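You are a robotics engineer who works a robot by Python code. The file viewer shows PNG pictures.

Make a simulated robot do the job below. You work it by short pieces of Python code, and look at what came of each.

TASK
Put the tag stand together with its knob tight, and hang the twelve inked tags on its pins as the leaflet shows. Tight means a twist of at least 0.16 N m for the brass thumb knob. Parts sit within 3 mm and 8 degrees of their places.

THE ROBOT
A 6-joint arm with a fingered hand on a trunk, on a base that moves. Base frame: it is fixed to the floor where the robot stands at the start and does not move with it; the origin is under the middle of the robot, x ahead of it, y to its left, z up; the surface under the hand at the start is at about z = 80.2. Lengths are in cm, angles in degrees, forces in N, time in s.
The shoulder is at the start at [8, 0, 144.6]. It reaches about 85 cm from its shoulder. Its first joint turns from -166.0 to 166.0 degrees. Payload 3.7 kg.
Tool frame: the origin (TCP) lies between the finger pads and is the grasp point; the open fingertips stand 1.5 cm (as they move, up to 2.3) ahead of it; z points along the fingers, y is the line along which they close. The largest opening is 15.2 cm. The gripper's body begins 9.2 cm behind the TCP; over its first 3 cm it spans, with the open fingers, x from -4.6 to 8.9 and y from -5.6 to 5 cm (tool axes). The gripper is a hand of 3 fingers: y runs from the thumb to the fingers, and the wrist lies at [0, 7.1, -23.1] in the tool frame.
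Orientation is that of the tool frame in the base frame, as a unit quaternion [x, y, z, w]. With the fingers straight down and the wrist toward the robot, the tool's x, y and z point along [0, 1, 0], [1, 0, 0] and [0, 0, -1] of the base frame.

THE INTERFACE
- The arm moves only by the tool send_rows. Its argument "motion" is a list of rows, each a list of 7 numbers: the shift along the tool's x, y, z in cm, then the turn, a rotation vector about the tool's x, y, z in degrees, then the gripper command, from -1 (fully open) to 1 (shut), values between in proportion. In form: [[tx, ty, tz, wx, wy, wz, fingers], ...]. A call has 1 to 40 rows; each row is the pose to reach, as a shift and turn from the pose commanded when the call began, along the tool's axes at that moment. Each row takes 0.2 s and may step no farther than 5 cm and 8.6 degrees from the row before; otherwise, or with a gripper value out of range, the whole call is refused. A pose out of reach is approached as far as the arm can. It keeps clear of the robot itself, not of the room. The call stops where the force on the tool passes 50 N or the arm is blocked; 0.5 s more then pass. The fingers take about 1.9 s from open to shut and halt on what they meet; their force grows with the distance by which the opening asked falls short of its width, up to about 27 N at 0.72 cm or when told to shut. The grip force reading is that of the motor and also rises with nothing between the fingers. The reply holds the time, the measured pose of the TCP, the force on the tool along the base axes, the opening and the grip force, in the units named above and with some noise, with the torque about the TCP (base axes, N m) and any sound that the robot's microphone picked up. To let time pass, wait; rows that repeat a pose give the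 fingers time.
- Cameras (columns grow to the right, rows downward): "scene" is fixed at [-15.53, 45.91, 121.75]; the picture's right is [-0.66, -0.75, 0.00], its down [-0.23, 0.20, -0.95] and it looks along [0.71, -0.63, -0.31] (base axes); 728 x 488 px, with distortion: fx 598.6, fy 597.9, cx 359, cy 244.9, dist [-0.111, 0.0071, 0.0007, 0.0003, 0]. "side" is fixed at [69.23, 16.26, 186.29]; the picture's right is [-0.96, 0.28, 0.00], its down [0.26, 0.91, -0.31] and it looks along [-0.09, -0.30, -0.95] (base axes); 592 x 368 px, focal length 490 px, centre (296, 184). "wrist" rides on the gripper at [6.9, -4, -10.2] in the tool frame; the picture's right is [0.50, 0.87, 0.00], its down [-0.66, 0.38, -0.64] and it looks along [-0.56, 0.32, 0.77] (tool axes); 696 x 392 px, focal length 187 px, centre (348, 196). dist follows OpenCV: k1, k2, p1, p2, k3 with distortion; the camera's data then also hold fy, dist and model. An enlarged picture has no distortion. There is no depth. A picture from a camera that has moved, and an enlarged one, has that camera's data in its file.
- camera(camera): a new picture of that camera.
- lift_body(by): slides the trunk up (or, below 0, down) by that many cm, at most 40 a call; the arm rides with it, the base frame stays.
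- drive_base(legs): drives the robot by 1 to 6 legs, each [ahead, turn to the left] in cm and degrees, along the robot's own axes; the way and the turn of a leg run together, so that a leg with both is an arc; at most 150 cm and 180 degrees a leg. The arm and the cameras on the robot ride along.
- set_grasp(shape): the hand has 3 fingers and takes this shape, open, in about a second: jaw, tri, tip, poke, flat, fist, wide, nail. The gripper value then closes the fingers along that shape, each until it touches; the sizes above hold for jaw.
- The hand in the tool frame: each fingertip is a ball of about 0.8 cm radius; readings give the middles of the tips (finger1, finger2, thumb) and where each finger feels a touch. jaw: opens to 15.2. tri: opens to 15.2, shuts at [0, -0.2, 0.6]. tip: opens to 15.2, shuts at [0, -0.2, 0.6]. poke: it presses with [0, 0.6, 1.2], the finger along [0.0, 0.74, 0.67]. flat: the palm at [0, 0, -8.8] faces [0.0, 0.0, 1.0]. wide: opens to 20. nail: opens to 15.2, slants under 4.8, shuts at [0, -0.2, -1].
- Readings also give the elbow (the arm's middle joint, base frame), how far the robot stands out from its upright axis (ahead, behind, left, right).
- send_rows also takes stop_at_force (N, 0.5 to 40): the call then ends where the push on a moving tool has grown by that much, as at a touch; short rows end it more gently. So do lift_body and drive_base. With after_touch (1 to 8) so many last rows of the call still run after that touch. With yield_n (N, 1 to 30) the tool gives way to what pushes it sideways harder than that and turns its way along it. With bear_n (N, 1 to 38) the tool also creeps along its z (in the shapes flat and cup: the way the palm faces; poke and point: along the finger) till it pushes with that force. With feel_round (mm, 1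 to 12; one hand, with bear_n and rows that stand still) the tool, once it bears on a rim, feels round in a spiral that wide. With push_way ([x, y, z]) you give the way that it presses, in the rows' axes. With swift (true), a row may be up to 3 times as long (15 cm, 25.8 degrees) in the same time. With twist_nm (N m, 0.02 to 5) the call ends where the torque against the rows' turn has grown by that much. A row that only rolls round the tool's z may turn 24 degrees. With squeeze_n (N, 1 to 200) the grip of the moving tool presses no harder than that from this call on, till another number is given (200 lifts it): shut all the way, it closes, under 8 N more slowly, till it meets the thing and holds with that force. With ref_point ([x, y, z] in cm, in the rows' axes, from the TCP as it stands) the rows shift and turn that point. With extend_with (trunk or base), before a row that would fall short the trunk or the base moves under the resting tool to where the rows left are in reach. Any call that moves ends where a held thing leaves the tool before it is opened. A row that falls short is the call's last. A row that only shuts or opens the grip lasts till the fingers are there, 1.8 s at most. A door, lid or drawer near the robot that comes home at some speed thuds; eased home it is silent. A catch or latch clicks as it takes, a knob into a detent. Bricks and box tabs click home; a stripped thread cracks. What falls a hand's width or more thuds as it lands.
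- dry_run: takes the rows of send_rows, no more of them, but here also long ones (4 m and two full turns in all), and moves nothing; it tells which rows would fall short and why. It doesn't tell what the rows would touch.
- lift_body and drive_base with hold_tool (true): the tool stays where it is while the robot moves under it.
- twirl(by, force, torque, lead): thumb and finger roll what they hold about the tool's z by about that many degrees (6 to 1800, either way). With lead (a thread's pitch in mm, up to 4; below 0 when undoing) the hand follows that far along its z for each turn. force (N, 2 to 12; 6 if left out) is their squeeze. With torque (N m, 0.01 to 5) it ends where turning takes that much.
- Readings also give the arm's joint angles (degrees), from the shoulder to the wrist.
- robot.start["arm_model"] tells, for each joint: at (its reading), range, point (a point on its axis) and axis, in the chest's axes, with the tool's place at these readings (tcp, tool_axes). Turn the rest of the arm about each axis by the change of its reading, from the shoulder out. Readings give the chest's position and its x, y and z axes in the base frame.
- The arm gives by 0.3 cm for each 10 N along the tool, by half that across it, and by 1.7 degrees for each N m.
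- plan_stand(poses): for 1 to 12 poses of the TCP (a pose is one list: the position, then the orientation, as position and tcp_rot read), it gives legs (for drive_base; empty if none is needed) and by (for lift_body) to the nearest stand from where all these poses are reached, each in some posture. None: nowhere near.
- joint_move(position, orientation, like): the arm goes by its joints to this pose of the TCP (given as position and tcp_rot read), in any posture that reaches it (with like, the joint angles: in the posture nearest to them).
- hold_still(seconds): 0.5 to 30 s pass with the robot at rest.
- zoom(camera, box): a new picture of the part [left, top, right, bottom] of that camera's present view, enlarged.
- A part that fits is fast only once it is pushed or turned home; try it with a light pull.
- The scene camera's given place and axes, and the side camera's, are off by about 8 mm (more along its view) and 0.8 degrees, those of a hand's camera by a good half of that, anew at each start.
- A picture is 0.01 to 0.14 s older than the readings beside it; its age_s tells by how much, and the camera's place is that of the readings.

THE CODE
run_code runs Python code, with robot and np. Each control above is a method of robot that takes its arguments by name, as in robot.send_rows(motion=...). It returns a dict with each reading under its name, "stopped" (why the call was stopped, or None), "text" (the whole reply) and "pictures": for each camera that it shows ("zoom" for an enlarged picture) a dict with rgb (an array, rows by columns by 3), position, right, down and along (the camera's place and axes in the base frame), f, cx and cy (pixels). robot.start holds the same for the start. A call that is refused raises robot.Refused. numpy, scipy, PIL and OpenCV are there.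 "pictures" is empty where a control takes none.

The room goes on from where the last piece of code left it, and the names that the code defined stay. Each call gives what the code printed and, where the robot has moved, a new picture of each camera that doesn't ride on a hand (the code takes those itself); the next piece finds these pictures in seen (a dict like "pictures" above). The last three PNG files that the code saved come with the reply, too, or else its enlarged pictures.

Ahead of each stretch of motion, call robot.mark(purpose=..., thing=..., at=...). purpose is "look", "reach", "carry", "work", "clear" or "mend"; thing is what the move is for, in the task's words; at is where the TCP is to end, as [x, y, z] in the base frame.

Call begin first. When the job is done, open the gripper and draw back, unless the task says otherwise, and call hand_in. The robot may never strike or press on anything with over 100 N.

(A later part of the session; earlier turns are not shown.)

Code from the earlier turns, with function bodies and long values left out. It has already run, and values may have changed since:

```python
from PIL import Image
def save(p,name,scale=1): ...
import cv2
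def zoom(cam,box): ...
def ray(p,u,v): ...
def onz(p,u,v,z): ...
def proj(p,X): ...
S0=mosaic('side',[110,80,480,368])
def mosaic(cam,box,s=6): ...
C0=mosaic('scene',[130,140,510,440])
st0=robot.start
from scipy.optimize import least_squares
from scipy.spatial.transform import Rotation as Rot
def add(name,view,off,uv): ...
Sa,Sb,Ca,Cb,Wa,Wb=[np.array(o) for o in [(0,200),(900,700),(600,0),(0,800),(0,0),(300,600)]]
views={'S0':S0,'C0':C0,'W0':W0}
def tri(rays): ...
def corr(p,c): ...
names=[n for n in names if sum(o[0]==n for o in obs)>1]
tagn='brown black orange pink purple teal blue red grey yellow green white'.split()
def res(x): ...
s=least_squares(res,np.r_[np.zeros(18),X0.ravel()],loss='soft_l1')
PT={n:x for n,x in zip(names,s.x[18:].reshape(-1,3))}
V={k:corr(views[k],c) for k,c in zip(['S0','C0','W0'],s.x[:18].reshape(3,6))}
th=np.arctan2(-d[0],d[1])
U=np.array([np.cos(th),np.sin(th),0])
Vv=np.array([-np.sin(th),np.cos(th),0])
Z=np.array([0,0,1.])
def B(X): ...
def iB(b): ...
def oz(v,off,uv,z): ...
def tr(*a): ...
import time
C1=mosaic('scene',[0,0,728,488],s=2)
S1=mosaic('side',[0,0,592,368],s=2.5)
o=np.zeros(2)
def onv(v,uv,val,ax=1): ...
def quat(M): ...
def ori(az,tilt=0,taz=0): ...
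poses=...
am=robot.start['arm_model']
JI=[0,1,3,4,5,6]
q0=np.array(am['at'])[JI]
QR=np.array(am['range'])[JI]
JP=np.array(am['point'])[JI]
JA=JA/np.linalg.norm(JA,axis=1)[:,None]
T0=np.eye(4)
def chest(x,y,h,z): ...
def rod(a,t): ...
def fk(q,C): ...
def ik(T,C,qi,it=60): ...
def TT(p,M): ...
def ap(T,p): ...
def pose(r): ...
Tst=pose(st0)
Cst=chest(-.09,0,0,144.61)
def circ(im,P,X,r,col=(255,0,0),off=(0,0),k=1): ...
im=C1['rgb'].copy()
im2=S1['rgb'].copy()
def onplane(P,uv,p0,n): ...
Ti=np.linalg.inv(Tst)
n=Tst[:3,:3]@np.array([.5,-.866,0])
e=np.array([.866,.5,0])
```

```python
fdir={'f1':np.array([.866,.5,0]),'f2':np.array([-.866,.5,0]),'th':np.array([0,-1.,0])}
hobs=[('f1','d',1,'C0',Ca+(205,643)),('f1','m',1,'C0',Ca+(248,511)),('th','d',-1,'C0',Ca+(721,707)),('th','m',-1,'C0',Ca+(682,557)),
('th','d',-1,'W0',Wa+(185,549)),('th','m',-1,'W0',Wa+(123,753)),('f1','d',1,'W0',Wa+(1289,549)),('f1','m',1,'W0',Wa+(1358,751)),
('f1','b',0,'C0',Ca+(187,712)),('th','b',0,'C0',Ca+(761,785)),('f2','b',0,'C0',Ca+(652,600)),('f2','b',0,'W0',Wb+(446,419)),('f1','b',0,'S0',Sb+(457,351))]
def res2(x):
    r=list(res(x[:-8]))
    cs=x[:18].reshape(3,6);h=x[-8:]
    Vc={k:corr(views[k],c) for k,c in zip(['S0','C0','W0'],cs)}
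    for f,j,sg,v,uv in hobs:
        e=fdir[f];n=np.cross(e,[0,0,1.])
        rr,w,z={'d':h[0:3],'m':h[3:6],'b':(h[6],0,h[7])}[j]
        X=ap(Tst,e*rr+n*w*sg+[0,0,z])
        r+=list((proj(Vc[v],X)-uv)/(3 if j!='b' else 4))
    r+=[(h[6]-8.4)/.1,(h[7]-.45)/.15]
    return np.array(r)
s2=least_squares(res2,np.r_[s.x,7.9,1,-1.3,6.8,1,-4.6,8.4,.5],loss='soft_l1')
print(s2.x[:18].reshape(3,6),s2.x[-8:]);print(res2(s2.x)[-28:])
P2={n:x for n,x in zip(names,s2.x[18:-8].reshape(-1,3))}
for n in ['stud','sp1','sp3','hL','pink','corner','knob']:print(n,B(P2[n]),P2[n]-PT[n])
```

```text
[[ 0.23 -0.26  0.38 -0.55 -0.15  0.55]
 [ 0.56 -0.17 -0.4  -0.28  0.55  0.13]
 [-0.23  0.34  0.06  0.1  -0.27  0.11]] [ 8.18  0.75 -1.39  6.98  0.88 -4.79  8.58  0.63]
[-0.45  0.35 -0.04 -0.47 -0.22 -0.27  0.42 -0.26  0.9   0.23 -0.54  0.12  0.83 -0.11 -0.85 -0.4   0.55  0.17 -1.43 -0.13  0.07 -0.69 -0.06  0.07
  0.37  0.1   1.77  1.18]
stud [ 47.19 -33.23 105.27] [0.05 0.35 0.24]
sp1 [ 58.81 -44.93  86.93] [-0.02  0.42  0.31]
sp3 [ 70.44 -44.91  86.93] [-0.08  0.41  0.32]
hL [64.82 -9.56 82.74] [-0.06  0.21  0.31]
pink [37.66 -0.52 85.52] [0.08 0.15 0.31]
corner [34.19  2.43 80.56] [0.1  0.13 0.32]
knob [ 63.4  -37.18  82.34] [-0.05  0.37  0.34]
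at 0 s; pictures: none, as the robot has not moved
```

```python
BM=np.array([U,Vv,Z])
def finger_pts(r):
    b=np.array([3.3,-9.5]);d=np.array([r-.45,-1.35]);L=np.linalg.norm(d-b)
    a0=np.arctan2(*(d-b));a=np.arccos(np.clip((36+L*L-3.55**2)/(12*L),-1,1))
    k=b+6*np.array([np.sin(a0+a),np.cos(a0+a)])
    pts=[b+(k-b)*t for t in (.2,.4,.6,.8,1)]+[k+(d-k)*t for t in(.33,.66,1)]+[np.array([r,-.3]),np.array([r,.5])]
    return np.array(pts)
def hand_sph(r):
    S=[];lab=[]
    rs=[r]*3 if np.isscalar(r) else r
    for (f,e),rr in zip(fdir.items(),rs):
        for i,p in enumerate(finger_pts(rr)): S.append(list(e*p[0]+[0,0,p[1]])+[1.05]);lab.append(f+str(i))
    for a in range(0,360,20):
        rr=3.3+.35*np.cos(3*np.radians(a-30));S.append([rr*np.cos(np.radians(a)),rr*np.sin(np.radians(a)),-10.5,1.5]);lab.append('palm')
    S+=[[0,0,-12.8,4.0],[0,1.5,-15.8,3.5],[0,3.3,-18.3,3.7],[0,5,-20.6,4.2],[7.2,-4.1,-10.9,2.0],[5,-2.9,-11.5,1.2]];lab+=['body','neck','neck','neck','cam','cam']
    return np.array(S),lab
def arm_sph(q,C):
    F,Ts=fk(q,C)
    sh=ap(C,JP[1]);el=ap(Ts[1],JP[2]);fo=ap(Ts[2],JP[3]);wr=ap(Ts[3],JP[4])
    S=[list(sh+(el-sh)*t)+[7] for t in(0,.25,.5,.75,1)]+[list((el+fo)/2)+[6.5]]+[list(fo+(wr-fo)*t)+[r] for t,r in[(0,5.8),(.2,5.2),(.4,5),(.6,5),(.8,5),(1,5.2)]]
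    return np.array(S),['upper']*5+['elbow']+['fore']*5+['wrist']
def sdbox(P,c,h,Rm=None):
    d=P-c
    if Rm is not None:d=d@Rm
    d=np.abs(d)-h
    return np.linalg.norm(np.maximum(d,0),axis=1)+np.minimum(d.max(1),0)
def sdcyl(P,c,r,z0,z1):
    d=np.c_[np.hypot(P[:,0]-c[0],P[:,1]-c[1])-r,np.abs(P[:,2]-(z0+z1)/2)-(z1-z0)/2]
    return np.linalg.norm(np.maximum(d,0),axis=1)+np.minimum(d.max(1),0)
ZB=80.35
la=np.arctan2(15,26.6);RL=np.array([[np.cos(la),0,-np.sin(la)],[0,1,0],[np.sin(la),0,np.cos(la)]])
ENV={'table':('b',[61.5,25,ZB-5],[29.5,80,5]),'wall':('b',[0,-64.2,100],[200,10,200]),
'leaf':('b',[79.2,-19.3,93.8],[.3,21.4,15.4],RL),'leafbase':('b',[77,-19.3,ZB],[9.7,21.4,.25]),
'base':('c',[47.1,-33.4],5.4,ZB,82),'post':('c',[47.1,-33.4],.7,82,105.2),
'sp1':('c',[58.75,-45.1],1.1,ZB,86.8),'sp2':('c',[64.6,-45.1],1.1,ZB,86.8),'sp3':('c',[70.4,-45.1],1.1,ZB,86.8),
'knob':('c',[63.4,-37.4],1.4,ZB,82.2),'barL':('b',[64.8,-9.7,82],[1.1,10.1,.6]),'barM':('b',[59.05,-9.7,82],[1.1,7.9,.6])}
ra=np.arctan2(5.2,21);RR=np.array([[np.cos(ra),0,np.sin(ra)],[0,1,0],[-np.sin(ra),0,np.cos(ra)]])
ENV['rib1']=('b',[74,-32.8,90.5],[2,.2,11],RR);ENV['rib2']=('b',[74,-6.3,90.5],[2,.2,11],RR)
for n in tagn:
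    b=B((PT[n]+P2[n])/2);ENV[n]=('b',[b[0],b[1],ZB+3.05],[.1,1.65,3.05]);ENV['h'+n]=('b',[b[0],b[1],ZB+.6],[1.1,1.7,.6])
def clear(S,lab,skip=(),env=None):
    P=S[:,:3]@BM.T;out=[]
    for n,e in (env or ENV).items():
        if n in skip:continue
        d=(sdbox(P,np.array(e[1]),np.array(e[2]),e[3] if len(e)>3 else None) if e[0]=='b' else sdcyl(P,*e[1:]))-S[:,3]
        i=d.argmin();out.append((round(float(d[i]),2),n,lab[i]))
    return sorted(out)
def hclear(T,r,skip=(),env=None):
    S,lab=hand_sph(r);S[:,:3]=ap(T,S[:,:3]);return clear(S,lab,skip,env)
def aclear(q,C,skip=(),env=None): return clear(*arm_sph(q,C),skip,env)
def at(pb,M,ref=(0,0,0)): return TT(iB(pb)-M@np.array(ref,float),M)
def seed(T,C):
    w=ap(np.linalg.inv(C),ap(T,[0,7.1,-23.1]));a=-np.degrees(np.arctan2(w[1],w[0]-8))
    return [a,40,50,0,-70,0]
def solve(T,C):
    best=None
    for q7 in (0,100,-100):
        qi=seed(T,C);qi[5]=q7
        q,e=ik(T,C,qi,40)
        if e<.05:return q,e
        if best is None or e<best[1]:best=(q,e)
    return best
# short bar options (hand only)
for az in (90,-90,30,150,-30,-150,210):
  for tilt in (0,10,20):
    T=at([77.9,-45,81.3],ori(az,tilt,180),(0,0,.5))
    w=B(ap(T,[0,7.1,-23.1]))
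    print(az,tilt,w,hclear(T,3.2,['table','sp3','sp2','sp1','leafbase'])[:2],clear(np.array([list(iB(w))+[5.2]]),['w'])[:2])
```

```text
90 0 [ 77.9 -37.9 104.9] [(-1.76, 'leaf', 'neck'), (2.87, 'wall', 'th4')] [(-1.18, 'leaf', 'w'), (1.07, 'rib1', 'w')]
90 10 [ 73.8  -37.9  104.54] [(-4.24, 'leaf', 'neck'), (2.83, 'rib1', 'neck')] [(-4.93, 'leaf', 'w'), (0.56, 'rib1', 'w')]
90 20 [ 69.83 -37.9  103.48] [(-0.68, 'leaf', 'neck'), (2.87, 'wall', 'th4')] [(-2.09, 'leaf', 'w'), (1.95, 'rib1', 'w')]
-90 0 [ 77.9 -52.1 104.9] [(-0.23, 'leaf', 'palm'), (0.0, 'wall', 'neck')] [(-3.1, 'wall', 'w'), (6.89, 'leaf', 'w')]
-90 10 [ 73.8  -52.1  104.54] [(0.0, 'wall', 'neck'), (0.6, 'leaf', 'cam')] [(-3.1, 'wall', 'w'), (6.2, 'leaf', 'w')]
-90 20 [ 69.83 -52.1  103.48] [(-0.59, 'leaf', 'cam'), (0.0, 'wall', 'neck')] [(-3.1, 'wall', 'w'), (6.62, 'leaf', 'w')]
30 0 [ 84.05 -41.45 104.9 ] [(-0.23, 'leaf', 'palm'), (4.75, 'wall', 'palm')] [(4.21, 'leaf', 'w'), (5.7, 'rib1', 'w')]
30 10 [ 79.86 -41.45 105.61] [(-0.72, 'leaf', 'neck'), (4.75, 'wall', 'palm')] [(0.92, 'leaf', 'w'), (4.66, 'rib1', 'w')]
30 20 [ 75.61 -41.45 105.58] [(-2.39, 'leaf', 'neck'), (4.75, 'wall', 'palm')] [(-2.73, 'leaf', 'w'), (4.16, 'rib1', 'w')]
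150 0 [ 71.75 -41.45 104.9 ] [(-2.36, 'leaf', 'neck'), (-1.09, 'wall', 'cam')] [(-4.15, 'leaf', 'w'), (4.32, 'rib1', 'w')]
150 10 [ 67.75 -41.45 103.47] [(-1.09, 'wall', 'cam'), (0.22, 'leaf', 'neck')] [(-0.22, 'leaf', 'w'), (5.89, 'rib1', 'w')]
150 20 [ 64.05 -41.45 101.37] [(-1.09, 'wall', 'cam'), (2.25, 'leaf', 'palm')] [(4.01, 'leaf', 'w'), (7.55, 'wall', 'w')]
-30 0 [ 84.05 -48.55 104.9 ] [(-0.67, 'leaf', 'cam'), (1.94, 'rib1', 'cam')] [(0.45, 'wall', 'w'), (7.03, 'leaf', 'w')]
-30 10 [ 79.86 -48.55 105.61] [(0.61, 'leaf', 'palm'), (1.71, 'rib1', 'cam')] [(0.45, 'wall', 'w'), (4.72, 'leaf', 'w')]
-30 20 [ 75.61 -48.55 105.58] [(1.36, 'leaf', 'f14'), (1.71, 'rib1', 'cam')] [(0.45, 'wall', 'w'), (3.0, 'leaf', 'w')]
-150 0 [ 71.75 -48.55 104.9 ] [(-0.05, 'leaf', 'palm'), (2.5, 'wall', 'neck')] [(0.45, 'wall', 'w'), (2.68, 'leaf', 'w')]
-150 10 [ 67.75 -48.55 103.47] [(0.61, 'leaf', 'palm'), (2.5, 'wall', 'neck')] [(0.45, 'wall', 'w'), (4.07, 'leaf', 'w')]
-150 20 [ 64.05 -48.55 101.37] [(1.36, 'leaf', 'th4'), (2.5, 'wall', 'neck')] [(0.45, 'wall', 'w'), (6.88, 'leaf', 'w')]
210 0 [ 71.75 -48.55 104.9 ] [(-0.05, 'leaf', 'palm'), (2.5, 'wall', 'neck')] [(0.45, 'wall', 'w'), (2.68, 'leaf', 'w')]
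210 10 [ 67.75 -48.55 103.47] [(0.61, 'leaf', 'palm'), (2.5, 'wall', 'neck')] [(0.45, 'wall', 'w'), (4.07, 'leaf', 'w')]
210 20 [ 64.05 -48.55 101.37] [(1.36, 'leaf', 'th4'), (2.5, 'wall', 'neck')] [(0.45, 'wall', 'w'), (6.88, 'leaf', 'w')]
at 0 s; pictures: none, as the robot has not moved
```

```python
PB=np.array([47.1,-33.4])
def pinch(w,rho=.83): r=(w+2*rho)/1.732; return np.array([0,r/2,.55])
KP={
'sp1':at([58.75,-45.1,85.5],ori(0,28,180),pinch(2.2)),
'sp3':at([70.4,-45.1,85.5],ori(0,28,180),pinch(2.2)),
'sp_top':at([*PB,112],ori(0,28,180),pinch(2.2)),
'sp_low':at([*PB,87],ori(0,28,180),pinch(2.2)),
'barL':at([65.2,-3,82],ori(120),(0,0,.55)),
'barM':at([59.5,-5.2,82],ori(120),(0,0,.55)),
'bar_top':at([PB[0],PB[1]+6.7,107],ori(120),(0,0,.55)),
'bar_low':at([PB[0],PB[1]+6.7,88.8],ori(120),(0,0,.55)),
'short':at([77.4,-44.6,81.3],ori(-155),(0,0,.55)),
'short_top':at([PB[0],PB[1]+3,107],ori(120),(0,0,.55)),
'knob':at([63.4,-37.4,81.5],ori(60),(0,0,.55)),
'knob_t0':at([*PB,106],ori(90),(0,0,.55)),
'knob_t1':at([*PB,106],ori(-30),(0,0,.55)),
'knob_t2':at([*PB,106],ori(-120),(0,0,.55)),
}
def selfc(q,C):
    S,lab=arm_sph(q,C);P=ap(np.linalg.inv(C),S[1:,:3])
    return float((sdbox(P,np.array([-11.5,0,-40]),np.array([6.5,12.5,80]))-S[1:,3]).min())
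def evalstand(ub,vb,hb,keys,zs=(148,141,134,127),verbose=False):
    p=iB([ub,vb,0]);out={}
    for k in keys:
        row=[]
        for z in zs:
            C=chest(p[0],p[1],hb+np.degrees(th),z)
            q,e=solve(KP[k],C)
            if e>.05: row.append(None);continue
            row.append((round(min(aclear(q,C)[0][0],selfc(q,C)),1),np.round(q).astype(int).tolist(),aclear(q,C)[0][1]))
        out[k]=row
    return out
for stand in [(14,-19,-50),(18,-16,-42)]:
    print(stand)
    for k,row in evalstand(*stand,KP,zs=(146,134)).items():print(' ',k,row)
save(zoom('scene',[280,330,520,488]),'a.png')
im=np.array(Image.open('a.png')).astype(float);Image.fromarray(np.uint8(255*(im/255)**.5)).save('a.png')
```

```text
(14, -19, -50)
  sp1 [(2.9, [-19, 17, 69, -6, -96, -31], 'post'), None]
  sp3 [None, (-2.5, [-26, 37, 62, -5, -109, -25], 'post')]
  sp_top [None, None]
  sp_low [(2.3, [-29, -10, 106, -4, -106, -21], 'post'), None]
  barL [None, (4.7, [-84, 41, 45, -40, -90, -85], 'leaf')]
  barM [(6.5, [-85, 39, 22, -43, -71, -66], 'leaf'), (6.4, [-85, 27, 71, -41, -100, -91], 'leaf')]
  bar_top [None, None]
  bar_low [(5.2, [-61, -8, 108, -37, -85, -111], 'post'), (6.2, [-61, -3, 129, -39, -106, -128], 'post')]
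  short [None, None]
  short_top [(6.8, [-52, 3, 139, -39, -115, -143], 'post'), None]
  knob [None, (-1.8, [-43, 34, 58, -38, -106, -74], 'post')]
  knob_t0 [None, None]
  knob_t1 [None, None]
  knob_t2 [None, None]
(18, -16, -42)
  sp1 [(1.5, [-3, 14, 74, -8, -97, -40], 'post'), None]
  sp3 [(3.2, [-12, 37, 34, -6, -81, -29], 'leaf'), (-5.4, [-12, 31, 72, -7, -113, -32], 'post')]
  sp_top [None, None]
  sp_low [(0.8, [-7, -15, 109, -7, -104, -36], 'post'), None]
  barL [(4.7, [-75, 38, 24, -43, -71, -69], 'leaf'), (4.7, [-75, 27, 72, -40, -98, -93], 'leaf')]
  barM [(6.8, [-77, 19, 59, -40, -83, -78], 'leaf'), (6.7, [-77, 16, 89, -41, -105, -96], 'black')]
  bar_top [None, None]
  bar_low [(1.1, [-44, -17, 115, -35, -79, -117], 'post'), (3.4, [-44, -12, 138, -36, -102, -133], 'post')]
  short [None, None]
  short_top [(6.3, [-33, -4, 147, -33, -112, -150], 'post'), None]
  knob [(-0.3, [-29, 35, 29, -39, -80, -60], 'leaf'), (-0.3, [-29, 25, 73, -40, -108, -83], 'leaf')]
  knob_t0 [None, None]
  knob_t1 [None, None]
  knob_t2 [None, None]
at 0 s; pictures: a.png
```

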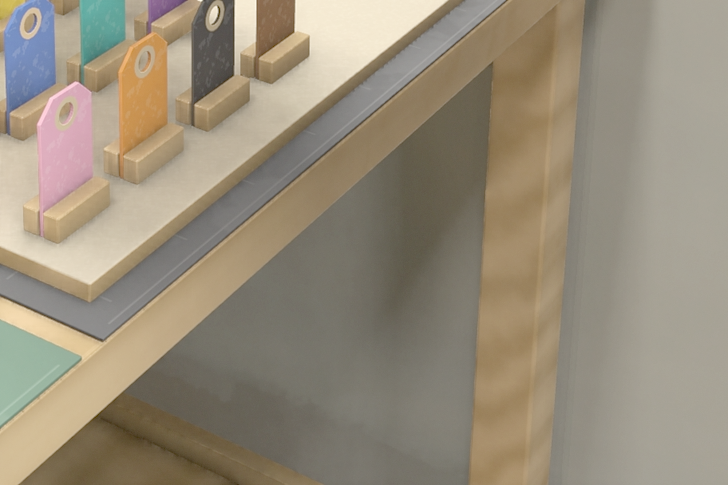

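```python
LA=np.linalg.norm(JP[2]-JP[1]);LB=np.linalg.norm(JP[4]-JP[2])
WT=ap(np.linalg.inv(T0),JP[4])
def Rx(a):c,s_=np.cos(a),np.sin(a);return np.array([[1,0,0],[0,c,-s_],[0,s_,c]])
def Ry(a):c,s_=np.cos(a),np.sin(a);return np.array([[c,0,s_],[0,1,0],[-s_,0,c]])
def Rz(a):c,s_=np.cos(a),np.sin(a);return np.array([[c,-s_,0],[s_,c,0],[0,0,1]])
rq=np.radians(q0)
RH=(Rz(-rq[0])@Ry(-(rq[1]+rq[2]-np.pi/2))@Rx(rq[3])@Ry(-rq[4])@Rx(rq[5])).T@T0[:3,:3]
def aik(T,C,lim=True):
    Tc=np.linalg.inv(C)@T;w=ap(Tc,WT)-JP[1]
    a=np.arctan2(w[1],w[0]);rr=np.hypot(w[0],w[1]);D=np.hypot(rr,w[2])
    c=(D*D-LA*LA-LB*LB)/(2*LA*LB)
    if abs(c)>1:return None
    e=np.arccos(c);el=np.arctan2(w[2],rr)-np.arctan2(LB*np.sin(e),LA+LB*np.cos(e))
    q2=np.degrees(el)+84.13;q4=np.degrees(e)+13.52
    M=(Rz(a)@Ry(-np.radians(q2+q4-90))).T@Tc[:3,:3]@RH.T
    b=np.arccos(np.clip(M[0,0],-1,1))
    q5=np.arctan2(M[1,0],-M[2,0]);q7=np.arctan2(M[0,1],M[0,2])
    q=np.array([-np.degrees(a),q2,q4,np.degrees(q5),-np.degrees(b),np.degrees(q7)])
    if lim and ((q<QR[:,0]+1)|(q>QR[:,1]-1)).any():return None
    return q
print(aik(fk([20,10,80,30,-70,100],Cst)[0],Cst),aik(Tst,Cst,False))
def arm_fast(q,C):
    a=-np.radians(q[0]);e=np.array([np.cos(a),np.sin(a),0])
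    def dv(t):t=np.radians(t);return e*np.cos(t)+Z*np.sin(t)
    sh=JP[1];el=sh+LA*dv(q[1]-84.13);wr=el+LB*dv(q[1]+q[2]-97.65);fo=wr-17.79*dv(q[1]+q[2]-90)
    P=np.array([sh+(el-sh)*t for t in(0,.25,.5,.75,1)]+[(el+fo)/2]+[fo+(wr-fo)*t for t in(0,.2,.4,.6,.8,1)])
    Rr=np.array([7]*5+[6.5,5.8,5.2,5,5,5,5.2])
    sc=(sdbox(P[1:],np.array([-11.5,0,-40]),np.array([6.5,12.5,80]))-Rr[1:]).min()
    return np.c_[ap(C,P),Rr],sc
AL=['upper']*5+['elbow']+['fore']*5+['wrist']
ENVA={k:ENV[k] for k in('table','wall','leaf','post','rib1','rib2')}
ENVA['tags']=('b',[43.8,-8.5,83.4],[6.5,9.7,3.1])
def standC(ub,vb,hb,z):p=iB([ub,vb,0]);return chest(p[0],p[1],hb+np.degrees(th),z)
def best_z(T,st,zs=range(148,107,-4),env=ENVA):
    b=(-9,None,None)
    for z in zs:
        C=standC(*st,z);q=aik(T,C)
        if q is None:continue
        S,sc=arm_fast(q,C);c=min(clear(S,AL,env=env)[0][0],sc)
        if min(c,3)>min(b[0],3):b=(round(c,1),z,q)
    return b
ENVH={k:ENV[k] for k in('table','wall','leaf','post','rib1','rib2','base','sp1','sp2','sp3','knob')}
def sp_ori(third,lam,beta):
    az={'th':lam-180,'f1':lam-60,'f2':lam+60}[third];return ori(az,beta,lam)
def pref(third,w,rho=.83): r=(w+2*rho)/1.732; return -fdir[third]*r/2+[0,0,.55]
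for third,beta in [('th',28),('th',45),('f1',28),('f1',45),('f2',48)]:
    for nm,c in [('sp1',[58.75,-45.1,85.5]),('sp2',[64.6,-45.1,85.5]),('sp3',[70.4,-45.1,85.5]),('post',[*PB,87])]:
        ok=[]
        for lam in range(0,360,15):
            T=at(c,sp_ori(third,lam,beta),pref(third,2.2))
            sk={'sp1':['sp1'],'sp2':['sp1','sp2'],'sp3':['sp1','sp2','sp3'],'post':['post']}[nm]
            w=np.array([list(ap(T,WT))+[5.2]])
            cc=min(hclear(T,2.7,sk,ENVH)[0][0],clear(w,['w'],env=ENVH)[0][0])
            if cc>.7: ok.append(lam)
        print(third,beta,nm,ok)
    T=at([*PB,87],sp_ori(third,180,beta),pref(third,2.2));S,lab=hand_sph(2.3);S[:,:3]=ap(T,S[:,:3]);k=[i for i,l in enumerate(lab) if l[-1] not in '6789']
    print('  post clearance',clear(S[k],[lab[i] for i in k],env={'post':ENV['post']}))
```

```text
[ 19.99   9.99  80.01  30.   -69.99 100.01] [   6.93   50.75   23.7    -4.95 -114.24   -7.3 ]
th 28 sp1 [30, 45, 60, 75, 90, 105, 120, 135, 150, 165, 180, 195, 210]
th 28 sp2 [105, 120, 135, 150, 165, 180, 195, 210]
th 28 sp3 [150, 165, 180, 195, 210]
th 28 post [0, 15, 30, 45, 60, 75, 90, 105, 120, 135, 150, 165, 180, 195, 210, 225, 240, 255, 270, 285, 300, 315, 330, 345]
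  post clearance [(1.4, 'post', 'palm')]
th 45 sp1 [60, 75, 90, 105, 180]
th 45 sp2 [105, 120, 135, 150, 165, 180]
th 45 sp3 [135, 150, 165, 180]
th 45 post [0, 15, 30, 45, 60, 75, 90, 105, 120, 135, 150, 165, 180, 195, 210, 225, 240, 255, 270, 285, 300, 315, 330, 345]
  post clearance [(1.96, 'post', 'f25')]
f1 28 sp1 [90, 105, 120]
f1 28 sp2 [120, 135, 150]
f1 28 sp3 [135, 150, 165]
f1 28 post [0, 15, 30, 45, 60, 75, 90, 105, 120, 135, 150, 165, 180, 195, 210, 225, 240, 255, 330, 345]
  post clearance [(1.4, 'post', 'palm')]
f1 45 sp1 [90, 120]
f1 45 sp2 [105, 120, 135]
f1 45 sp3 [120, 135, 150]
f1 45 post [0, 15, 30, 45, 60, 75, 90, 105, 120, 135, 150, 165, 180, 195, 210, 225, 240, 345]
  post clearance [(1.96, 'post', 'th5')]
f2 48 sp1 [45, 75, 90, 150, 165]
f2 48 sp2 [75, 150, 165]
f2 48 sp3 [105, 120, 150, 165, 345]
f2 48 post [0, 15, 30, 45, 60, 75, 90, 105, 120, 135, 150, 165, 180, 195, 300, 315, 330]
  post clearance [(1.01, 'post', 'cam')]
at 0 s; pictures: none, as the robot has not moved
```

```python
cands={}
for third,beta in [('th',28),('th',42),('f1',28)]:
    for nm,c in [('sp1',[58.75,-45.1,85.5]),('sp2',[64.6,-45.1,85.5]),('sp3',[70.4,-45.1,85.5])]:
        L_=[]
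        for lam in range(60,240,15):
            T=at(c,sp_ori(third,lam,beta),pref(third,2.2))
            sk={'sp1':['sp1'],'sp2':['sp1','sp2'],'sp3':['sp1','sp2','sp3']}[nm]
            if min(hclear(T,2.7,sk,ENVH)[0][0],clear(np.array([list(ap(T,WT))+[5.2]]),['w'],env=ENVH)[0][0])>.7:L_.append((lam,[T]))
        cands[third,beta,nm]=L_
    cands[third,beta,'post']=[(lam,[at([*PB,z],sp_ori(third,lam,beta),pref(third,2.2)) for z in(111.5,99,87)]) for lam in range(90,271,15)]
cands['c',0,'barL']=[(az*sg,[at([65.2,-9.7+6.7*sg,82],ori(az),(0,0,.55)),at([PB[0],PB[1]+6.7*sg,107],ori(az),(0,0,.55)),at([PB[0],PB[1]+6.7*sg,88.8],ori(az),(0,0,.55))]) for az,sg in[(120,1),(-120,-1)]]
cands['c',0,'short']=[(az,[at([77.4,-44.6,81.3],ori(az),(0,0,.55))]) for az in(-150,-160)]
L_=[]
for az in range(-180,180,15):
    T=at([63.4,-37.4,81.5],ori(az),(0,0,.55))
    if min(hclear(T,3,['knob','table','sp1','sp2','sp3'],ENVH)[0][0],clear(np.array([list(ap(T,WT))+[5.2]]),['w'],env=ENVH)[0][0])>.7:L_.append((az,[T]))
cands['c',0,'knob']=L_;print([a for a,_ in L_])
cands['c',0,'knobtop']=[(az,[at([*PB,106],ori(az),(0,0,.55))]) for az in range(-180,180,20)]
def report(st):
    print('STAND',st)
    for k,L_ in cands.items():
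        ok=[]
        for lam,Ts in L_:
            r=[best_z(T,st) for T in Ts]
            if min(a[0] for a in r)>.8: ok.append((lam,min(a[1] for a in r)))
        print('  ',k,ok)
t=time.time()
for st in [(0,0,-15.2),(3,-19,-30),(10,-19,-30),(12,2,-45)]:report(st)
print(time.time()-t)
```

```text
[-180, -165, -150, -135, -120, -75, 75, 90, 105, 120, 135, 150, 165]
STAND (0, 0, -15.2)
   ('th', 28, 'sp1') []
   ('th', 28, 'sp2') []
   ('th', 28, 'sp3') []
   ('th', 28, 'post') [(240, 140), (255, 140), (270, 136)]
   ('th', 42, 'sp1') [(180, 120)]
   ('th', 42, 'sp2') []
   ('th', 42, 'sp3') []
   ('th', 42, 'post') [(240, 136), (255, 132), (270, 124)]
   ('f1', 28, 'sp1') [(105, 116), (120, 120)]
   ('f1', 28, 'sp2') [(135, 108)]
   ('f1', 28, 'sp3') []
   ('f1', 28, 'post') [(105, 144), (120, 148), (135, 148), (150, 148), (165, 148), (180, 148), (195, 132), (210, 128), (225, 144), (240, 140), (255, 108)]
   ('c', 0, 'barL') [(120, 132), (120, 124)]
   ('c', 0, 'short') []
   ('c', 0, 'knob') [(120, 112), (135, 116)]
   ('c', 0, 'knobtop') [(-180, 148), (-160, 148), (-140, 148), (-120, 148), (60, 148), (80, 148), (100, 148), (120, 148), (160, 148)]
STAND (3, -19, -30)
   ('th', 28, 'sp1') [(90, 140), (120, 144), (135, 144), (150, 144), (165, 144), (180, 144), (195, 144), (210, 140)]
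   ('th', 28, 'sp2') [(135, 136), (150, 136), (165, 136), (180, 136), (195, 136), (210, 132)]
   ('th', 28, 'sp3') [(195, 120)]
   ('th', 28, 'post') []
   ('th', 42, 'sp1') [(180, 148), (195, 144)]
   ('th', 42, 'sp2') [(165, 144), (180, 140), (195, 140)]
   ('th', 42, 'sp3') [(150, 136), (165, 136), (195, 128)]
   ('th', 42, 'post') []
   ('f1', 28, 'sp1') [(105, 136)]
   ('f1', 28, 'sp2') []
   ('f1', 28, 'sp3') []
   ('f1', 28, 'post') [(135, 148), (150, 148), (165, 148), (180, 144), (195, 144), (210, 140), (225, 140), (240, 148), (255, 120)]
   ('c', 0, 'barL') [(120, 120)]
   ('c', 0, 'short') []
   ('c', 0, 'knob') [(105, 136)]
   ('c', 0, 'knobtop') [(-180, 148), (-160, 148), (-140, 148), (100, 148), (120, 148), (140, 148)]
STAND (10, -19, -30)
   ('th', 28, 'sp1') [(60, 144), (75, 148), (90, 148), (105, 148), (120, 148), (135, 148), (150, 148), (165, 148), (180, 148), (195, 148), (210, 148)]
   ('th', 28, 'sp2') [(105, 144), (120, 144), (135, 144), (150, 144), (165, 144), (180, 144), (195, 144), (210, 144)]
   ('th', 28, 'sp3') [(150, 140), (165, 140), (195, 136)]
   ('th', 28, 'post') []
   ('th', 42, 'sp1') [(75, 144), (90, 148), (180, 148), (195, 148)]
   ('th', 42, 'sp2') [(105, 144), (120, 148), (165, 148), (180, 148), (195, 148)]
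   ('th', 42, 'sp3') [(135, 144), (150, 144), (165, 144), (180, 144), (195, 140)]
   ('th', 42, 'post') []
   ('f1', 28, 'sp1') [(90, 140), (105, 144), (120, 148)]
   ('f1', 28, 'sp2') [(120, 144), (135, 148)]
   ('f1', 28, 'sp3') []
   ('f1', 28, 'post') [(150, 128), (240, 148), (255, 120)]
   ('c', 0, 'barL') [(120, 136)]
   ('c', 0, 'short') []
   ('c', 0, 'knob') [(-165, 148), (-135, 144), (75, 140), (105, 144), (135, 148)]
   ('c', 0, 'knobtop') [(-180, 148), (-160, 148), (-140, 148), (100, 148), (120, 148), (140, 148)]
STAND (12, 2, -45)
   ('th', 28, 'sp1') [(75, 132), (90, 136), (180, 136), (195, 132)]
   ('th', 28, 'sp2') []
   ('th', 28, 'sp3') []
   ('th', 28, 'post') []
   ('th', 42, 'sp1') [(60, 116), (75, 132), (90, 140), (180, 136), (195, 132)]
   ('th', 42, 'sp2') [(105, 132), (120, 136)]
   ('th', 42, 'sp3') []
   ('th', 42, 'post') []
   ('f1', 28, 'sp1') [(90, 116), (105, 136), (120, 140)]
   ('f1', 28, 'sp2') [(120, 136), (135, 140)]
   ('f1', 28, 'sp3') [(135, 116), (150, 136)]
   ('f1', 28, 'post') [(105, 148), (120, 148), (135, 148), (150, 148), (165, 148), (180, 144), (195, 140), (210, 148), (225, 148), (240, 148), (255, 120)]
   ('c', 0, 'barL') [(120, 144)]
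   ('c', 0, 'short') []
   ('c', 0, 'knob') [(75, 112), (90, 132), (105, 136), (120, 136), (135, 136)]
   ('c', 0, 'knobtop') [(-180, 148), (-160, 148), (60, 148), (80, 148), (100, 148), (120, 148), (160, 148)]
3.4942266941070557
at 0 s; pictures: none, as the robot has not moved
```

```python
def stand_from_sh(us,vs,hb): return (us-8*np.cos(np.radians(hb)),vs-8*np.sin(np.radians(hb)),hb)
Ts=[at([77.4,-44.6,81.3],ori(az),(0,0,.55)) for az in(-150,-160)]
print('     ',list(range(16,44,3)))
for vs in range(4,-30,-3):
    row=[]
    for us in range(16,44,3):
        r=max((best_z(T,stand_from_sh(us,vs,-40),zs=range(148,107,-1)) for T in Ts),key=lambda a:a[0])
        row.append('%5.1f/%3s'%(r[0],r[1]) if r[1] else '    -    ')
    print('%4d'%vs,*row)
```

```text
[16, 19, 22, 25, 28, 31, 34, 37, 40, 43]
   4     -         -         -         -         -         -         -         -      -0.0/108   0.3/108
   1     -         -         -         -         -         -       0.1/108   0.7/108   0.8/108   0.8/108
  -2     -         -         -         -         -       0.5/108   0.9/111   0.9/113   0.9/113   0.9/113
  -5     -         -         -         -      -0.4/114   0.7/119   0.9/120   0.9/120   0.9/119   0.9/118
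  -8     -         -         -      -2.1/113   0.4/123   0.9/125   0.8/128   1.1/108   1.0/108   0.9/123
 -11     -         -      -4.5/108   0.4/122   0.5/128   0.9/130   0.9/132   0.9/113   1.1/110   1.0/113
 -14     -         -      -2.9/119   0.7/127   0.9/130   0.9/134   0.9/137   0.8/136   0.8/136   1.1/115
 -17     -      -3.8/115   0.8/125   0.8/131   0.9/133   0.9/137   0.9/141   0.9/144   0.8/140   0.7/138
 -20     -      -2.2/121   0.2/126   1.0/133   0.9/136   0.9/140   0.9/143   0.9/146   0.9/148   0.9/142
 -23  -3.4/115  -0.6/125   1.1/131   1.2/135   1.1/138   1.0/140   0.9/145   0.9/148   0.9/148   0.9/148
 -26  -1.4/120   0.9/126   1.3/133   1.3/137   1.2/139   1.1/142   1.0/143   0.9/148   0.9/148   0.9/148
 -29   0.9/121   1.3/130   1.3/134   1.3/138   1.3/140   1.3/142   1.2/144   1.1/145   1.0/146   0.9/148
at 0 s; pictures: none, as the robot has not moved
```

```python
def zrange(T,st,m=1.0,env=ENVA):
    ok=[]
    for z in range(108,149):
        C=standC(*st,z);q=aik(T,C)
        if q is None or q[2]<18 or q[4]<-112 or q[4]>-12 or abs(q[5])>168:continue
        S,sc=arm_fast(q,C)
        if min(clear(S,AL,env=env)[0][0],sc)>m:ok.append(z)
    return (ok[0],ok[-1]) if ok else None
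def line(s_,turn=0):
    h0=-np.degrees(th);hm=np.radians(h0+turn/2);return (s_*np.cos(hm),s_*np.sin(hm),h0+turn)
for st in [line(12),line(15),line(18),line(14,-20)]:
    print('STAND',np.round(st,1))
    for k in [('f1',28,'sp1'),('f1',28,'sp2'),('f1',28,'sp3'),('f1',28,'post'),('c',0,'barL'),('c',0,'knob'),('c',0,'knobtop')]:
        out=[]
        for lam,Ts in cands[k]:
            r=[zrange(T,st) for T in Ts]
            if all(r):out.append((lam,r))
        print('  ',k[2],out)
```

```text
STAND [ 11.6  -3.1 -15.2]
   sp1 [(90, [(120, 135)]), (105, [(120, 141)]), (120, [(123, 145)])]
   sp2 [(120, [(119, 139)]), (135, [(122, 143)])]
   sp3 [(135, [(117, 136)]), (150, [(119, 139)])]
   post [(120, [(141, 148), (128, 148), (122, 148)]), (135, [(137, 148), (125, 148), (120, 148)]), (150, [(141, 148), (128, 148), (118, 148)]), (165, [(141, 148), (128, 148), (117, 148)]), (180, [(135, 148), (123, 139), (117, 148)]), (195, [(134, 139), (122, 148), (133, 148)]), (210, [(133, 133), (137, 148), (125, 148)]), (225, [(143, 148), (131, 148), (119, 148)]), (240, [(140, 148), (128, 148), (116, 148)])]
   barL [(120, [(123, 148), (142, 148), (124, 148)])]
   knob [(75, [(114, 135)]), (90, [(117, 138)]), (105, [(118, 140)]), (120, [(119, 141)]), (135, [(133, 142)])]
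   knobtop [(-180, [(142, 148)]), (-160, [(147, 148)]), (80, [(144, 148)]), (100, [(140, 148)]), (120, [(145, 148)]), (160, [(139, 148)])]
STAND [ 14.5  -3.9 -15.2]
   sp1 [(90, [(122, 140)]), (105, [(123, 145)]), (120, [(125, 148)])]
   sp2 [(120, [(122, 143)]), (135, [(124, 146)])]
   sp3 [(135, [(120, 140)]), (150, [(122, 143)])]
   post [(120, [(141, 148), (129, 148), (123, 148)]), (135, [(143, 148), (131, 148), (121, 148)]), (150, [(146, 148), (133, 148), (121, 148)]), (165, [(145, 148), (132, 148), (120, 148)]), (180, [(141, 147), (128, 135), (119, 148)]), (195, [(136, 138), (123, 148), (131, 148)]), (210, [(148, 148), (136, 148), (124, 148)]), (225, [(143, 148), (131, 148), (119, 148)]), (240, [(145, 148), (132, 148), (120, 148)])]
   barL [(120, [(125, 148), (143, 148), (125, 148)])]
   knob [(75, [(118, 140)]), (90, [(120, 142)]), (105, [(121, 144)]), (120, [(122, 145)]), (135, [(139, 146)]), (150, [(145, 146)])]
   knobtop [(-180, [(144, 148)]), (80, [(144, 148)]), (100, [(141, 148)]), (160, [(141, 148)])]
STAND [ 17.4  -4.7 -15.2]
   sp1 [(90, [(123, 143)]), (105, [(125, 148)]), (120, [(126, 148)])]
   sp2 [(120, [(124, 146)]), (135, [(125, 148)])]
   sp3 [(135, [(122, 144)]), (150, [(124, 146)])]
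   post [(120, [(143, 148), (131, 148), (123, 148)]), (135, [(147, 148), (135, 142), (123, 130)]), (165, [(148, 148), (135, 148), (123, 147)]), (195, [(137, 138), (124, 148), (129, 148)]), (210, [(147, 148), (135, 148), (123, 148)]), (225, [(143, 148), (131, 148), (119, 148)])]
   barL [(120, [(126, 148), (144, 148), (125, 148)])]
   knob [(75, [(121, 143)]), (90, [(122, 145)]), (105, [(123, 147)]), (120, [(124, 148)]), (135, [(144, 148)]), (150, [(146, 148)])]
   knobtop [(-180, [(145, 148)]), (80, [(145, 148)]), (100, [(142, 148)]), (160, [(142, 148)])]
STAND [ 12.7  -6.  -35.2]
   sp1 [(90, [(127, 139)]), (105, [(122, 144)]), (120, [(124, 148)])]
   sp2 [(120, [(121, 142)]), (135, [(123, 146)])]
   sp3 [(135, [(119, 140)]), (150, [(121, 143)])]
   post [(120, [(146, 148), (134, 148), (122, 148)]), (135, [(142, 148), (129, 148), (120, 148)]), (150, [(146, 148), (133, 144), (121, 148)]), (165, [(147, 148), (134, 142), (122, 130)]), (180, [(145, 148), (133, 148), (121, 136)]), (195, [(140, 142), (127, 130), (116, 148)]), (210, [(136, 137), (123, 148), (127, 148)]), (225, [(146, 148), (134, 148), (122, 148)]), (240, [(141, 148), (129, 148), (117, 148)])]
   barL [(120, [(122, 146), (144, 148), (126, 148)])]
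   knob [(75, [(117, 139)]), (90, [(119, 141)]), (105, [(120, 143)]), (120, [(121, 145)]), (135, [(141, 145)])]
   knobtop [(-180, [(143, 148)]), (-160, [(147, 148)]), (80, [(147, 148)]), (100, [(143, 148)]), (120, [(141, 148)]), (160, [(141, 148)])]
at 0 s; pictures: none, as the robot has not moved
```

```python
from scipy.interpolate import CubicSpline, PchipInterpolator
from scipy.spatial.transform import RotationSpline, Slerp
ST={'r':st0,'g':-1.0}
def g_of(r): return float(np.clip(1-(r-.8)/3.8,-1,1))
def r_of(g): return .8+3.8*(1-g)
def cur(): return pose(ST['r'])
def curC():
    r=ST['r'];return TT(np.array(r['chest position']),np.array(r['chest axes']).T)
def dist(A,Bb): return np.linalg.norm(A[:3,3]-Bb[:3,3]),np.degrees(np.linalg.norm(Rot.from_matrix(A[:3,:3].T@Bb[:3,:3]).as_rotvec()))
def path(way,T0_=None,g0=None,v=3.0,w=7.0,ease=True,blend=.35):
    """way: list of (T,g). Polyline with rounded corners, sampled as rows"""
    Ts=[cur() if T0_ is None else T0_]+[a[0] for a in way];gs=[ST['g'] if g0 is None else g0]
    for a in way: gs.append(gs[-1] if a[1] is None else a[1])
    D=[]
    for i in range(len(Ts)-1):
        dl,da=dist(Ts[i],Ts[i+1]);D.append(max(dl/v,da/w,abs(gs[i+1]-gs[i])/.2,1e-3))
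    tk=np.r_[0,np.cumsum(D)];tot=tk[-1]
    sl=Slerp(tk,Rot.from_matrix([T[:3,:3] for T in Ts]));Pk=np.array([T[:3,3] for T in Ts])
    n=max(1,int(np.ceil(tot+(1.5 if ease and tot>1.5 else 0)-1e-6)))
    sp=np.ones(n)
    if ease and n>=4: sp[0]=.5;sp[-1]=.35;sp[-2]=.7
    ts=np.cumsum(sp)/sp.sum()*tot
    out=[]
    for t in ts:
        hw=0
        if len(D)>1:
            k=np.argmin(np.abs(tk[1:-1]-t))+1;h=min(blend*min(D[k-1],D[k]),1.5)
            hw=min(h,t,tot-t)
        tt=np.clip(t+hw*np.linspace(-1,1,7),0,tot)
        p=np.array([np.interp(tt,tk,Pk[:,j]).mean() for j in range(3)])
        out.append((TT(p,sl(tt).mean().as_matrix()),float(np.interp(t,tk,gs))))
    return out
def torows(pl,T0_=None):
    A=np.linalg.inv(cur() if T0_ is None else T0_);rows=[];prev=np.zeros(3)
    for T,g in pl:
        E=A@T;rv=np.degrees(Rot.from_matrix(E[:3,:3]).as_rotvec())
        rows.append([float(a) for a in np.r_[E[:3,3],rv,g]])
    return rows
def check(pl,skip=(),C=None,env=None,held=None,show=True):
    C=curC() if C is None else C;worst={};bad=[];qs=[]
    for i,(T,g) in enumerate(pl):
        q=aik(T,C)
        res_=hclear(T,r_of(g),skip,env)[:3]
        if q is None: bad.append(i)
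        else:
            S,sc=arm_fast(q,C);res_+=clear(S,AL,env=env)[:2]+[(round(sc,1),'column','arm')];qs.append(q)
        if held is not None:
            S=held.copy();S[:,:3]=ap(T,S[:,:3]);res_+=clear(S,['held']*len(S),skip,env)[:2]
        for d,n,l in res_:
            k=(n,l[:2] if l[-1].isdigit() else l)
            if k not in worst or d<worst[k][0]:worst[k]=(d,i)
    o=sorted([(v[0],k[0],k[1],v[1]) for k,v in worst.items()])[:5]
    if show:
        print('rows',len(pl),'unreach',bad,'clear',o)
        if qs: qs=np.array(qs);print('  qmin',qs.min(0).round(),'qmax',qs.max(0).round(),'maxstep',np.abs(np.diff(qs,axis=0)).max(0).round() if len(qs)>1 else '')
    return o,bad
def upd(r,show=True):
    ST['r']=r
    if show:
        ex=[l for l in r['text'].split('\n') if not l.startswith(('time_s','position','tcp_rot','contact_force','moment','opening','grasp_force','shape','fingertips','joint angles','elbow','trunk travel','robot x','stands out','chest'))]
        print('t',r['time_s'],'B',B(np.array(r['position'])),'F',np.array(r['contact_force'])@BM.T,'open',r['opening'],'gf',r['grasp_force'],'q',r['joint angles'],'zc',r['chest position'][2],ex)
    return r
def run(pl,show=True,**kw):
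    r=None
    for i in range(0,len(pl),40):
        r=robot.send_rows(motion=torows(pl[i:i+40]),**kw);ST['g']=pl[i:i+40][-1][1];upd(r,show)
        if r['stopped']:break
    return r
def mark(p,thing,T): robot.mark(purpose=p,thing=thing,at=[round(float(a),1) for a in (T[:3,3] if np.ndim(T)==2 else T)])
def shift(T,b): T=T.copy();T[:3,3]+=iB(np.array(b,float));return T
def back(T,d): T=T.copy();T[:3,3]-=T[:3,2]*d;return T
for s_ in (4,8,12.5):
    T=Tst.copy();T[0,3]+=s_;print(s_,hclear(T,8.4)[:2],aclear(q0,chest(s_,0,0,144.6))[:2])
Ta=Tst.copy();Ta[0,3]+=12.5;Ca_=chest(12.4,0,0,144.6)
G1=at([58.78,-45.05,85.6],sp_ori('f1',120,28),pref('f1',2.2))
pre=shift(G1,[0,0,4.5])
via=at([61,-38,93.5],ori(25,14,130))
pl=path([(via,g_of(3.5)),(pre,g_of(3))],Ta)
check(pl,C=Ca_);print(aik(Ta,Ca_,False),aik(G1,Ca_))
check(path([(G1,None)],pre,g_of(3)),C=Ca_)
ps=np.array([robot.camera(camera='wrist')['pictures']['wrist']['position'] for i in range(5)]);print(ps)
```

```text
4 [(4.64, 'purple', 'th9'), (5.99, 'grey', 'th9')] [(8.49, 'leaf', 'wrist'), (13.37, 'post', 'fore')]
8 [(4.72, 'grey', 'th9'), (6.53, 'leaf', 'neck')] [(5.67, 'leaf', 'wrist'), (13.93, 'rib1', 'wrist')]
12.5 [(3.26, 'leaf', 'neck'), (6.14, 'grey', 'th9')] [(3.41, 'leaf', 'wrist'), (11.42, 'rib1', 'wrist')]
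rows 14 unreach [0] clear [(0.8, 'post', 'cam', 9), (1.9, 'sp1', 'f1', 13), (3.01, 'sp1', 'th', 11), (3.26, 'sp2', 'f2', 13), (3.46, 'leaf', 'neck', 0)]
  qmin [   8.   26.   29.  -59. -114.  -67.] qmax [ 17.  49.  57. -14. -68. -17.] maxstep [1. 3. 4. 6. 6. 7.]
[   6.93   50.8    23.62   -4.95 -114.21   -7.3 ] [ 17.32  31.14  37.15 -64.81 -60.91 -52.6 ]
rows 2 unreach [] clear [(0.27, 'sp1', 'th', 1), (1.43, 'sp2', 'f2', 1), (2.31, 'table', 'f1', 1), (3.44, 'post', 'fore', 1), (3.83, 'post', 'cam', 0)]
  qmin [ 17.  28.  37. -65. -65. -61.] qmax [ 17.  31.  49. -61. -61. -53.] maxstep [ 0.  3. 11.  4.  4.  8.]
[[ 49.4    0.56 102.41]
 [ 49.4    0.56 102.41]
 [ 49.4    0.56 102.41]
 [ 49.4    0.56 102.41]
 [ 49.4    0.56 102.41]]
at 0 s; pictures: none, as the robot has not moved
```

```python
mark('reach','first spacer',Ta)
r=upd(robot.drive_base(legs=[[12.5,0]]))
print(r['text'])
VW={}
def snap(name,cam,box=None,s=4):
    P=mosaic(cam,box,s) if box is not None else robot.camera(camera=cam)['pictures'][cam]
    P['cam']=cam;P['r']=ST['r'];VW[name]=P;return P
W1=snap('W1','wrist',[100,0,600,392],3)
save(W1,'a.png')
```

```text
t 3.9 B [ 55.95 -21.92  92.28] F [ 0.17 -0.15 -0.7 ] open 15.2 gf 0.0 q [7.0, 49.9, 0.0, 25.5, -5.0, -115.2, -7.5] zc 144.56 ['stops so far: 1', "stopped in leg 1: the robot was blocked (the scanner: something stands in the base's way); the commanded pose is now the measured one"]
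time_s: 3.9
position: [59.74, -6.47, 92.28]
tcp_rot: [0.707, 0.707, -0.001, 0.0]
contact_force: [0.2, -0.1, -0.7]
moment: [-0.01, 0.0, -0.01]
opening: 15.2
grasp_force: 0.0
shape: jaw
fingertips: [[7.27, 4.24, 0.59], [-7.23, 4.22, 0.62], [-0.02, -8.41, 0.56]]
joint angles: [7.0, 49.9, 0.0, 25.5, -5.0, -115.2, -7.5]
elbow: [42.25, -3.44, 125.39]
trunk travel left (down, up): [-80.6, 3.4]
robot x, y, heading: [6.23, 0.2, 0.0]
stands out: [65.8, 26.8, 30.4, 30.4]
chest position: [6.29, -0.03, 144.56]
chest axes: [[1.0, 0.0, 0.0], [0.0, 1.0, 0.0], [0.0, 0.0, 1.0]]
stops so far: 1
stopped in leg 1: the robot was blocked (the scanner: something stands in the base's way); the commanded pose is now the measured one
at 4 s; pictures: scene, side, a.png
```

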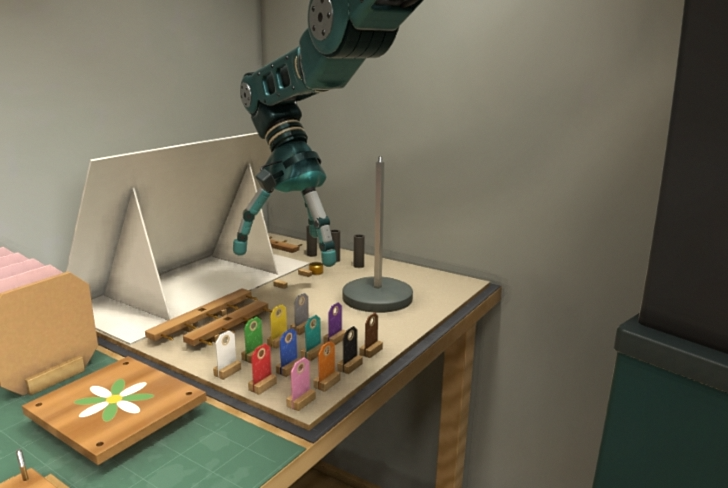

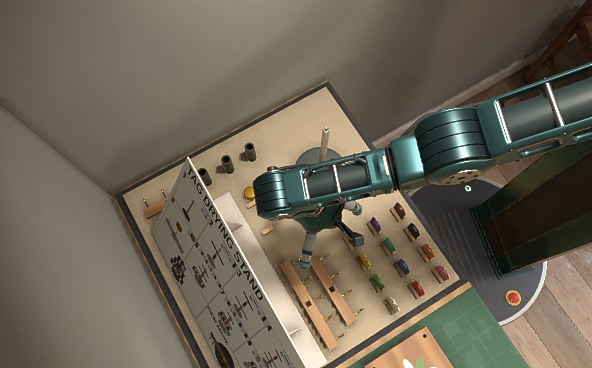

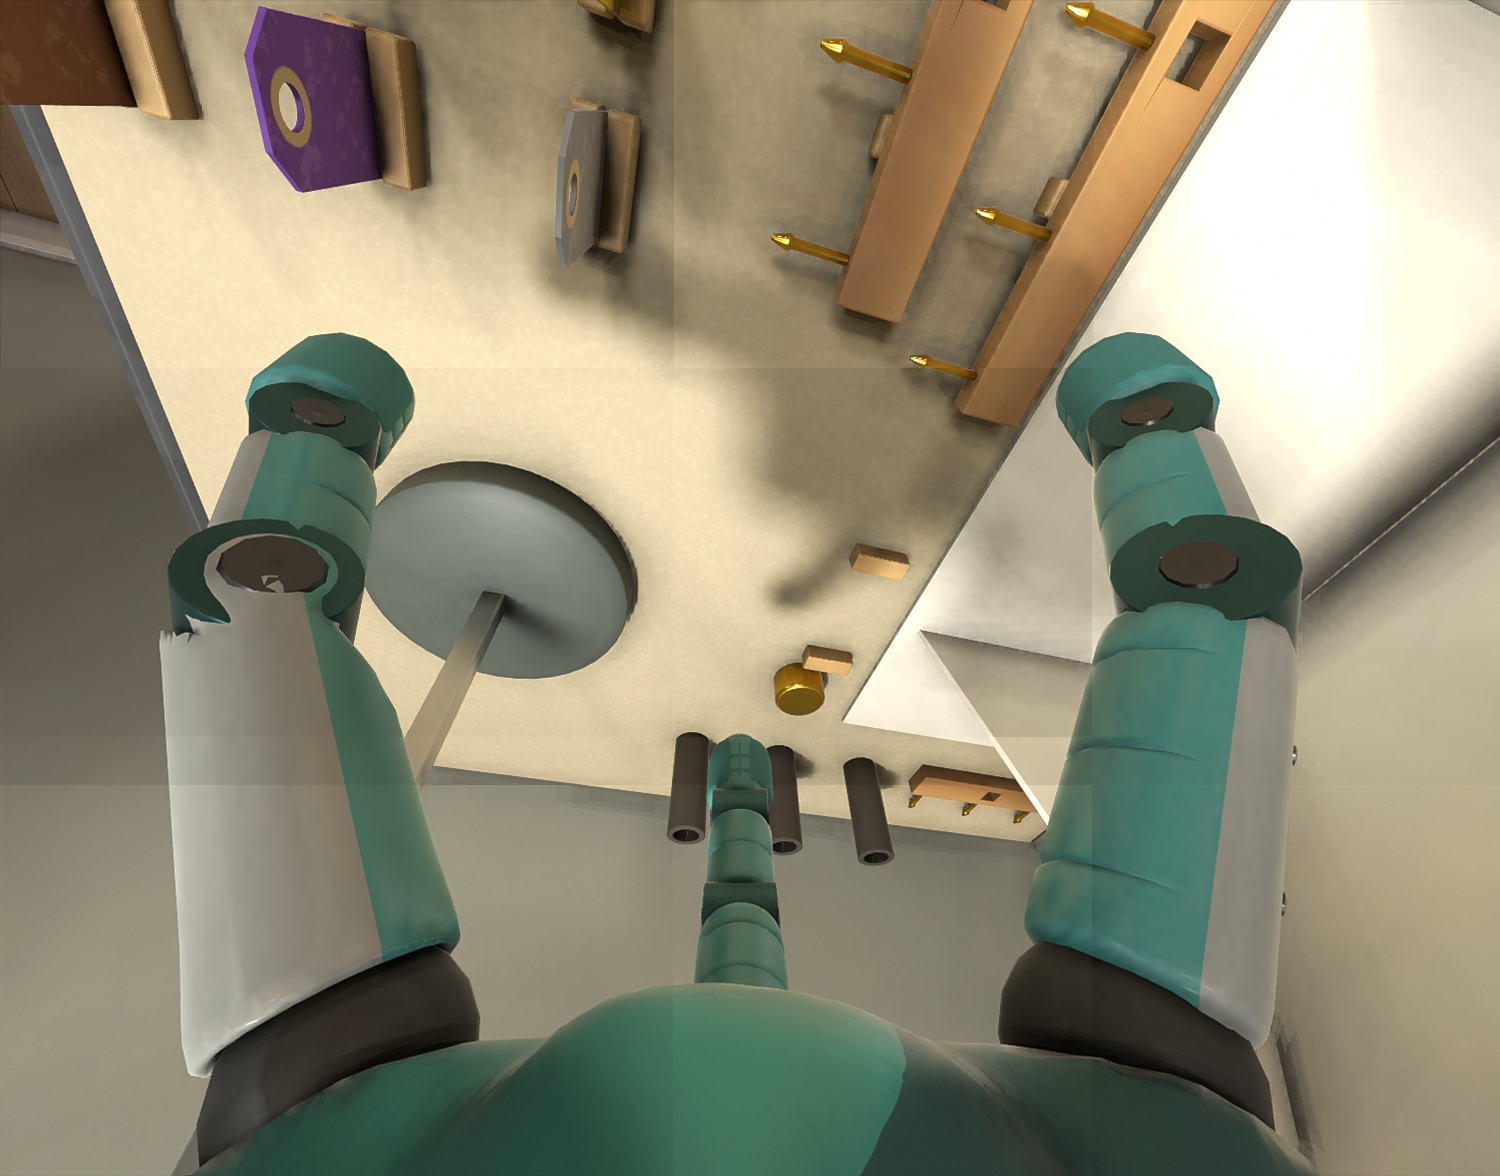

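```python
def plist(T): return [float(a) for a in list(T[:3,3])+list(quat(T[:3,:3]))]
def endpose(legs,C=None):
    C=curC() if C is None else C
    x,y=C[:2,3];h=np.arctan2(C[1,0],C[0,0])
    for a,t in legs:
        t=np.radians(t)
        for k in range(50):
            x+=a/50*np.cos(h+t/100);y+=a/50*np.sin(h+t/100);h+=t/50
    return np.r_[B(np.array([x,y,0]))[:2],np.degrees(h-th)]
tests={'short_vert':at([77.4,-44.6,81.3],ori(-155),(0,0,.55)),
'short_th30':at([77.4,-45,81.3],ori(180,30,180),(0,1.1,.55)),
'short_th45':at([77.4,-45,81.3],ori(180,45,180),(0,1.1,.55)),
'sp3_vert':at([70.4,-45.1,86],ori(-165),(0,0,.55)),
'far1':at([76,-2,110],ori(120),(0,0,.55)),'far2':at([78,-2,110],ori(140),(0,0,.55)),'far3':at([82,-2,110],ori(140),(0,0,.55)),'far4':at([90,-2,110],ori(140),(0,0,.55)),
'far5':at([72,-45,110],ori(140),(0,0,.55)),'far6':at([76,-45,110],ori(-170),(0,0,.55))}
for k,T in tests.items():
    r=robot.plan_stand(poses=[plist(T)]);print(k,r.get('legs'),r.get('by'),endpose(r['legs']) if r.get('legs') else '')
```

```text
short_vert None None 
short_th30 [[0.0, -90.0], [15.0, 0.0], [0.0, 90.0]] -40.0 [  2.12 -16.15 -15.22]
short_th45 [[0.0, -90.0], [15.0, 0.0], [0.0, 90.0]] -50.0 [  2.12 -16.15 -15.22]
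sp3_vert None None 
far1 [[0.0, 81.9], [53.03, 0.0], [0.0, -81.9]] -10.0 [ 27.05  47.02 -15.22]
far2 [[0.0, 81.9], [53.03, 0.0], [0.0, -81.9]] -10.0 [ 27.05  47.02 -15.22]
far3 None None 
far4 None None 
far5 None None 
far6 None None
at 4 s; pictures: scene, side
```

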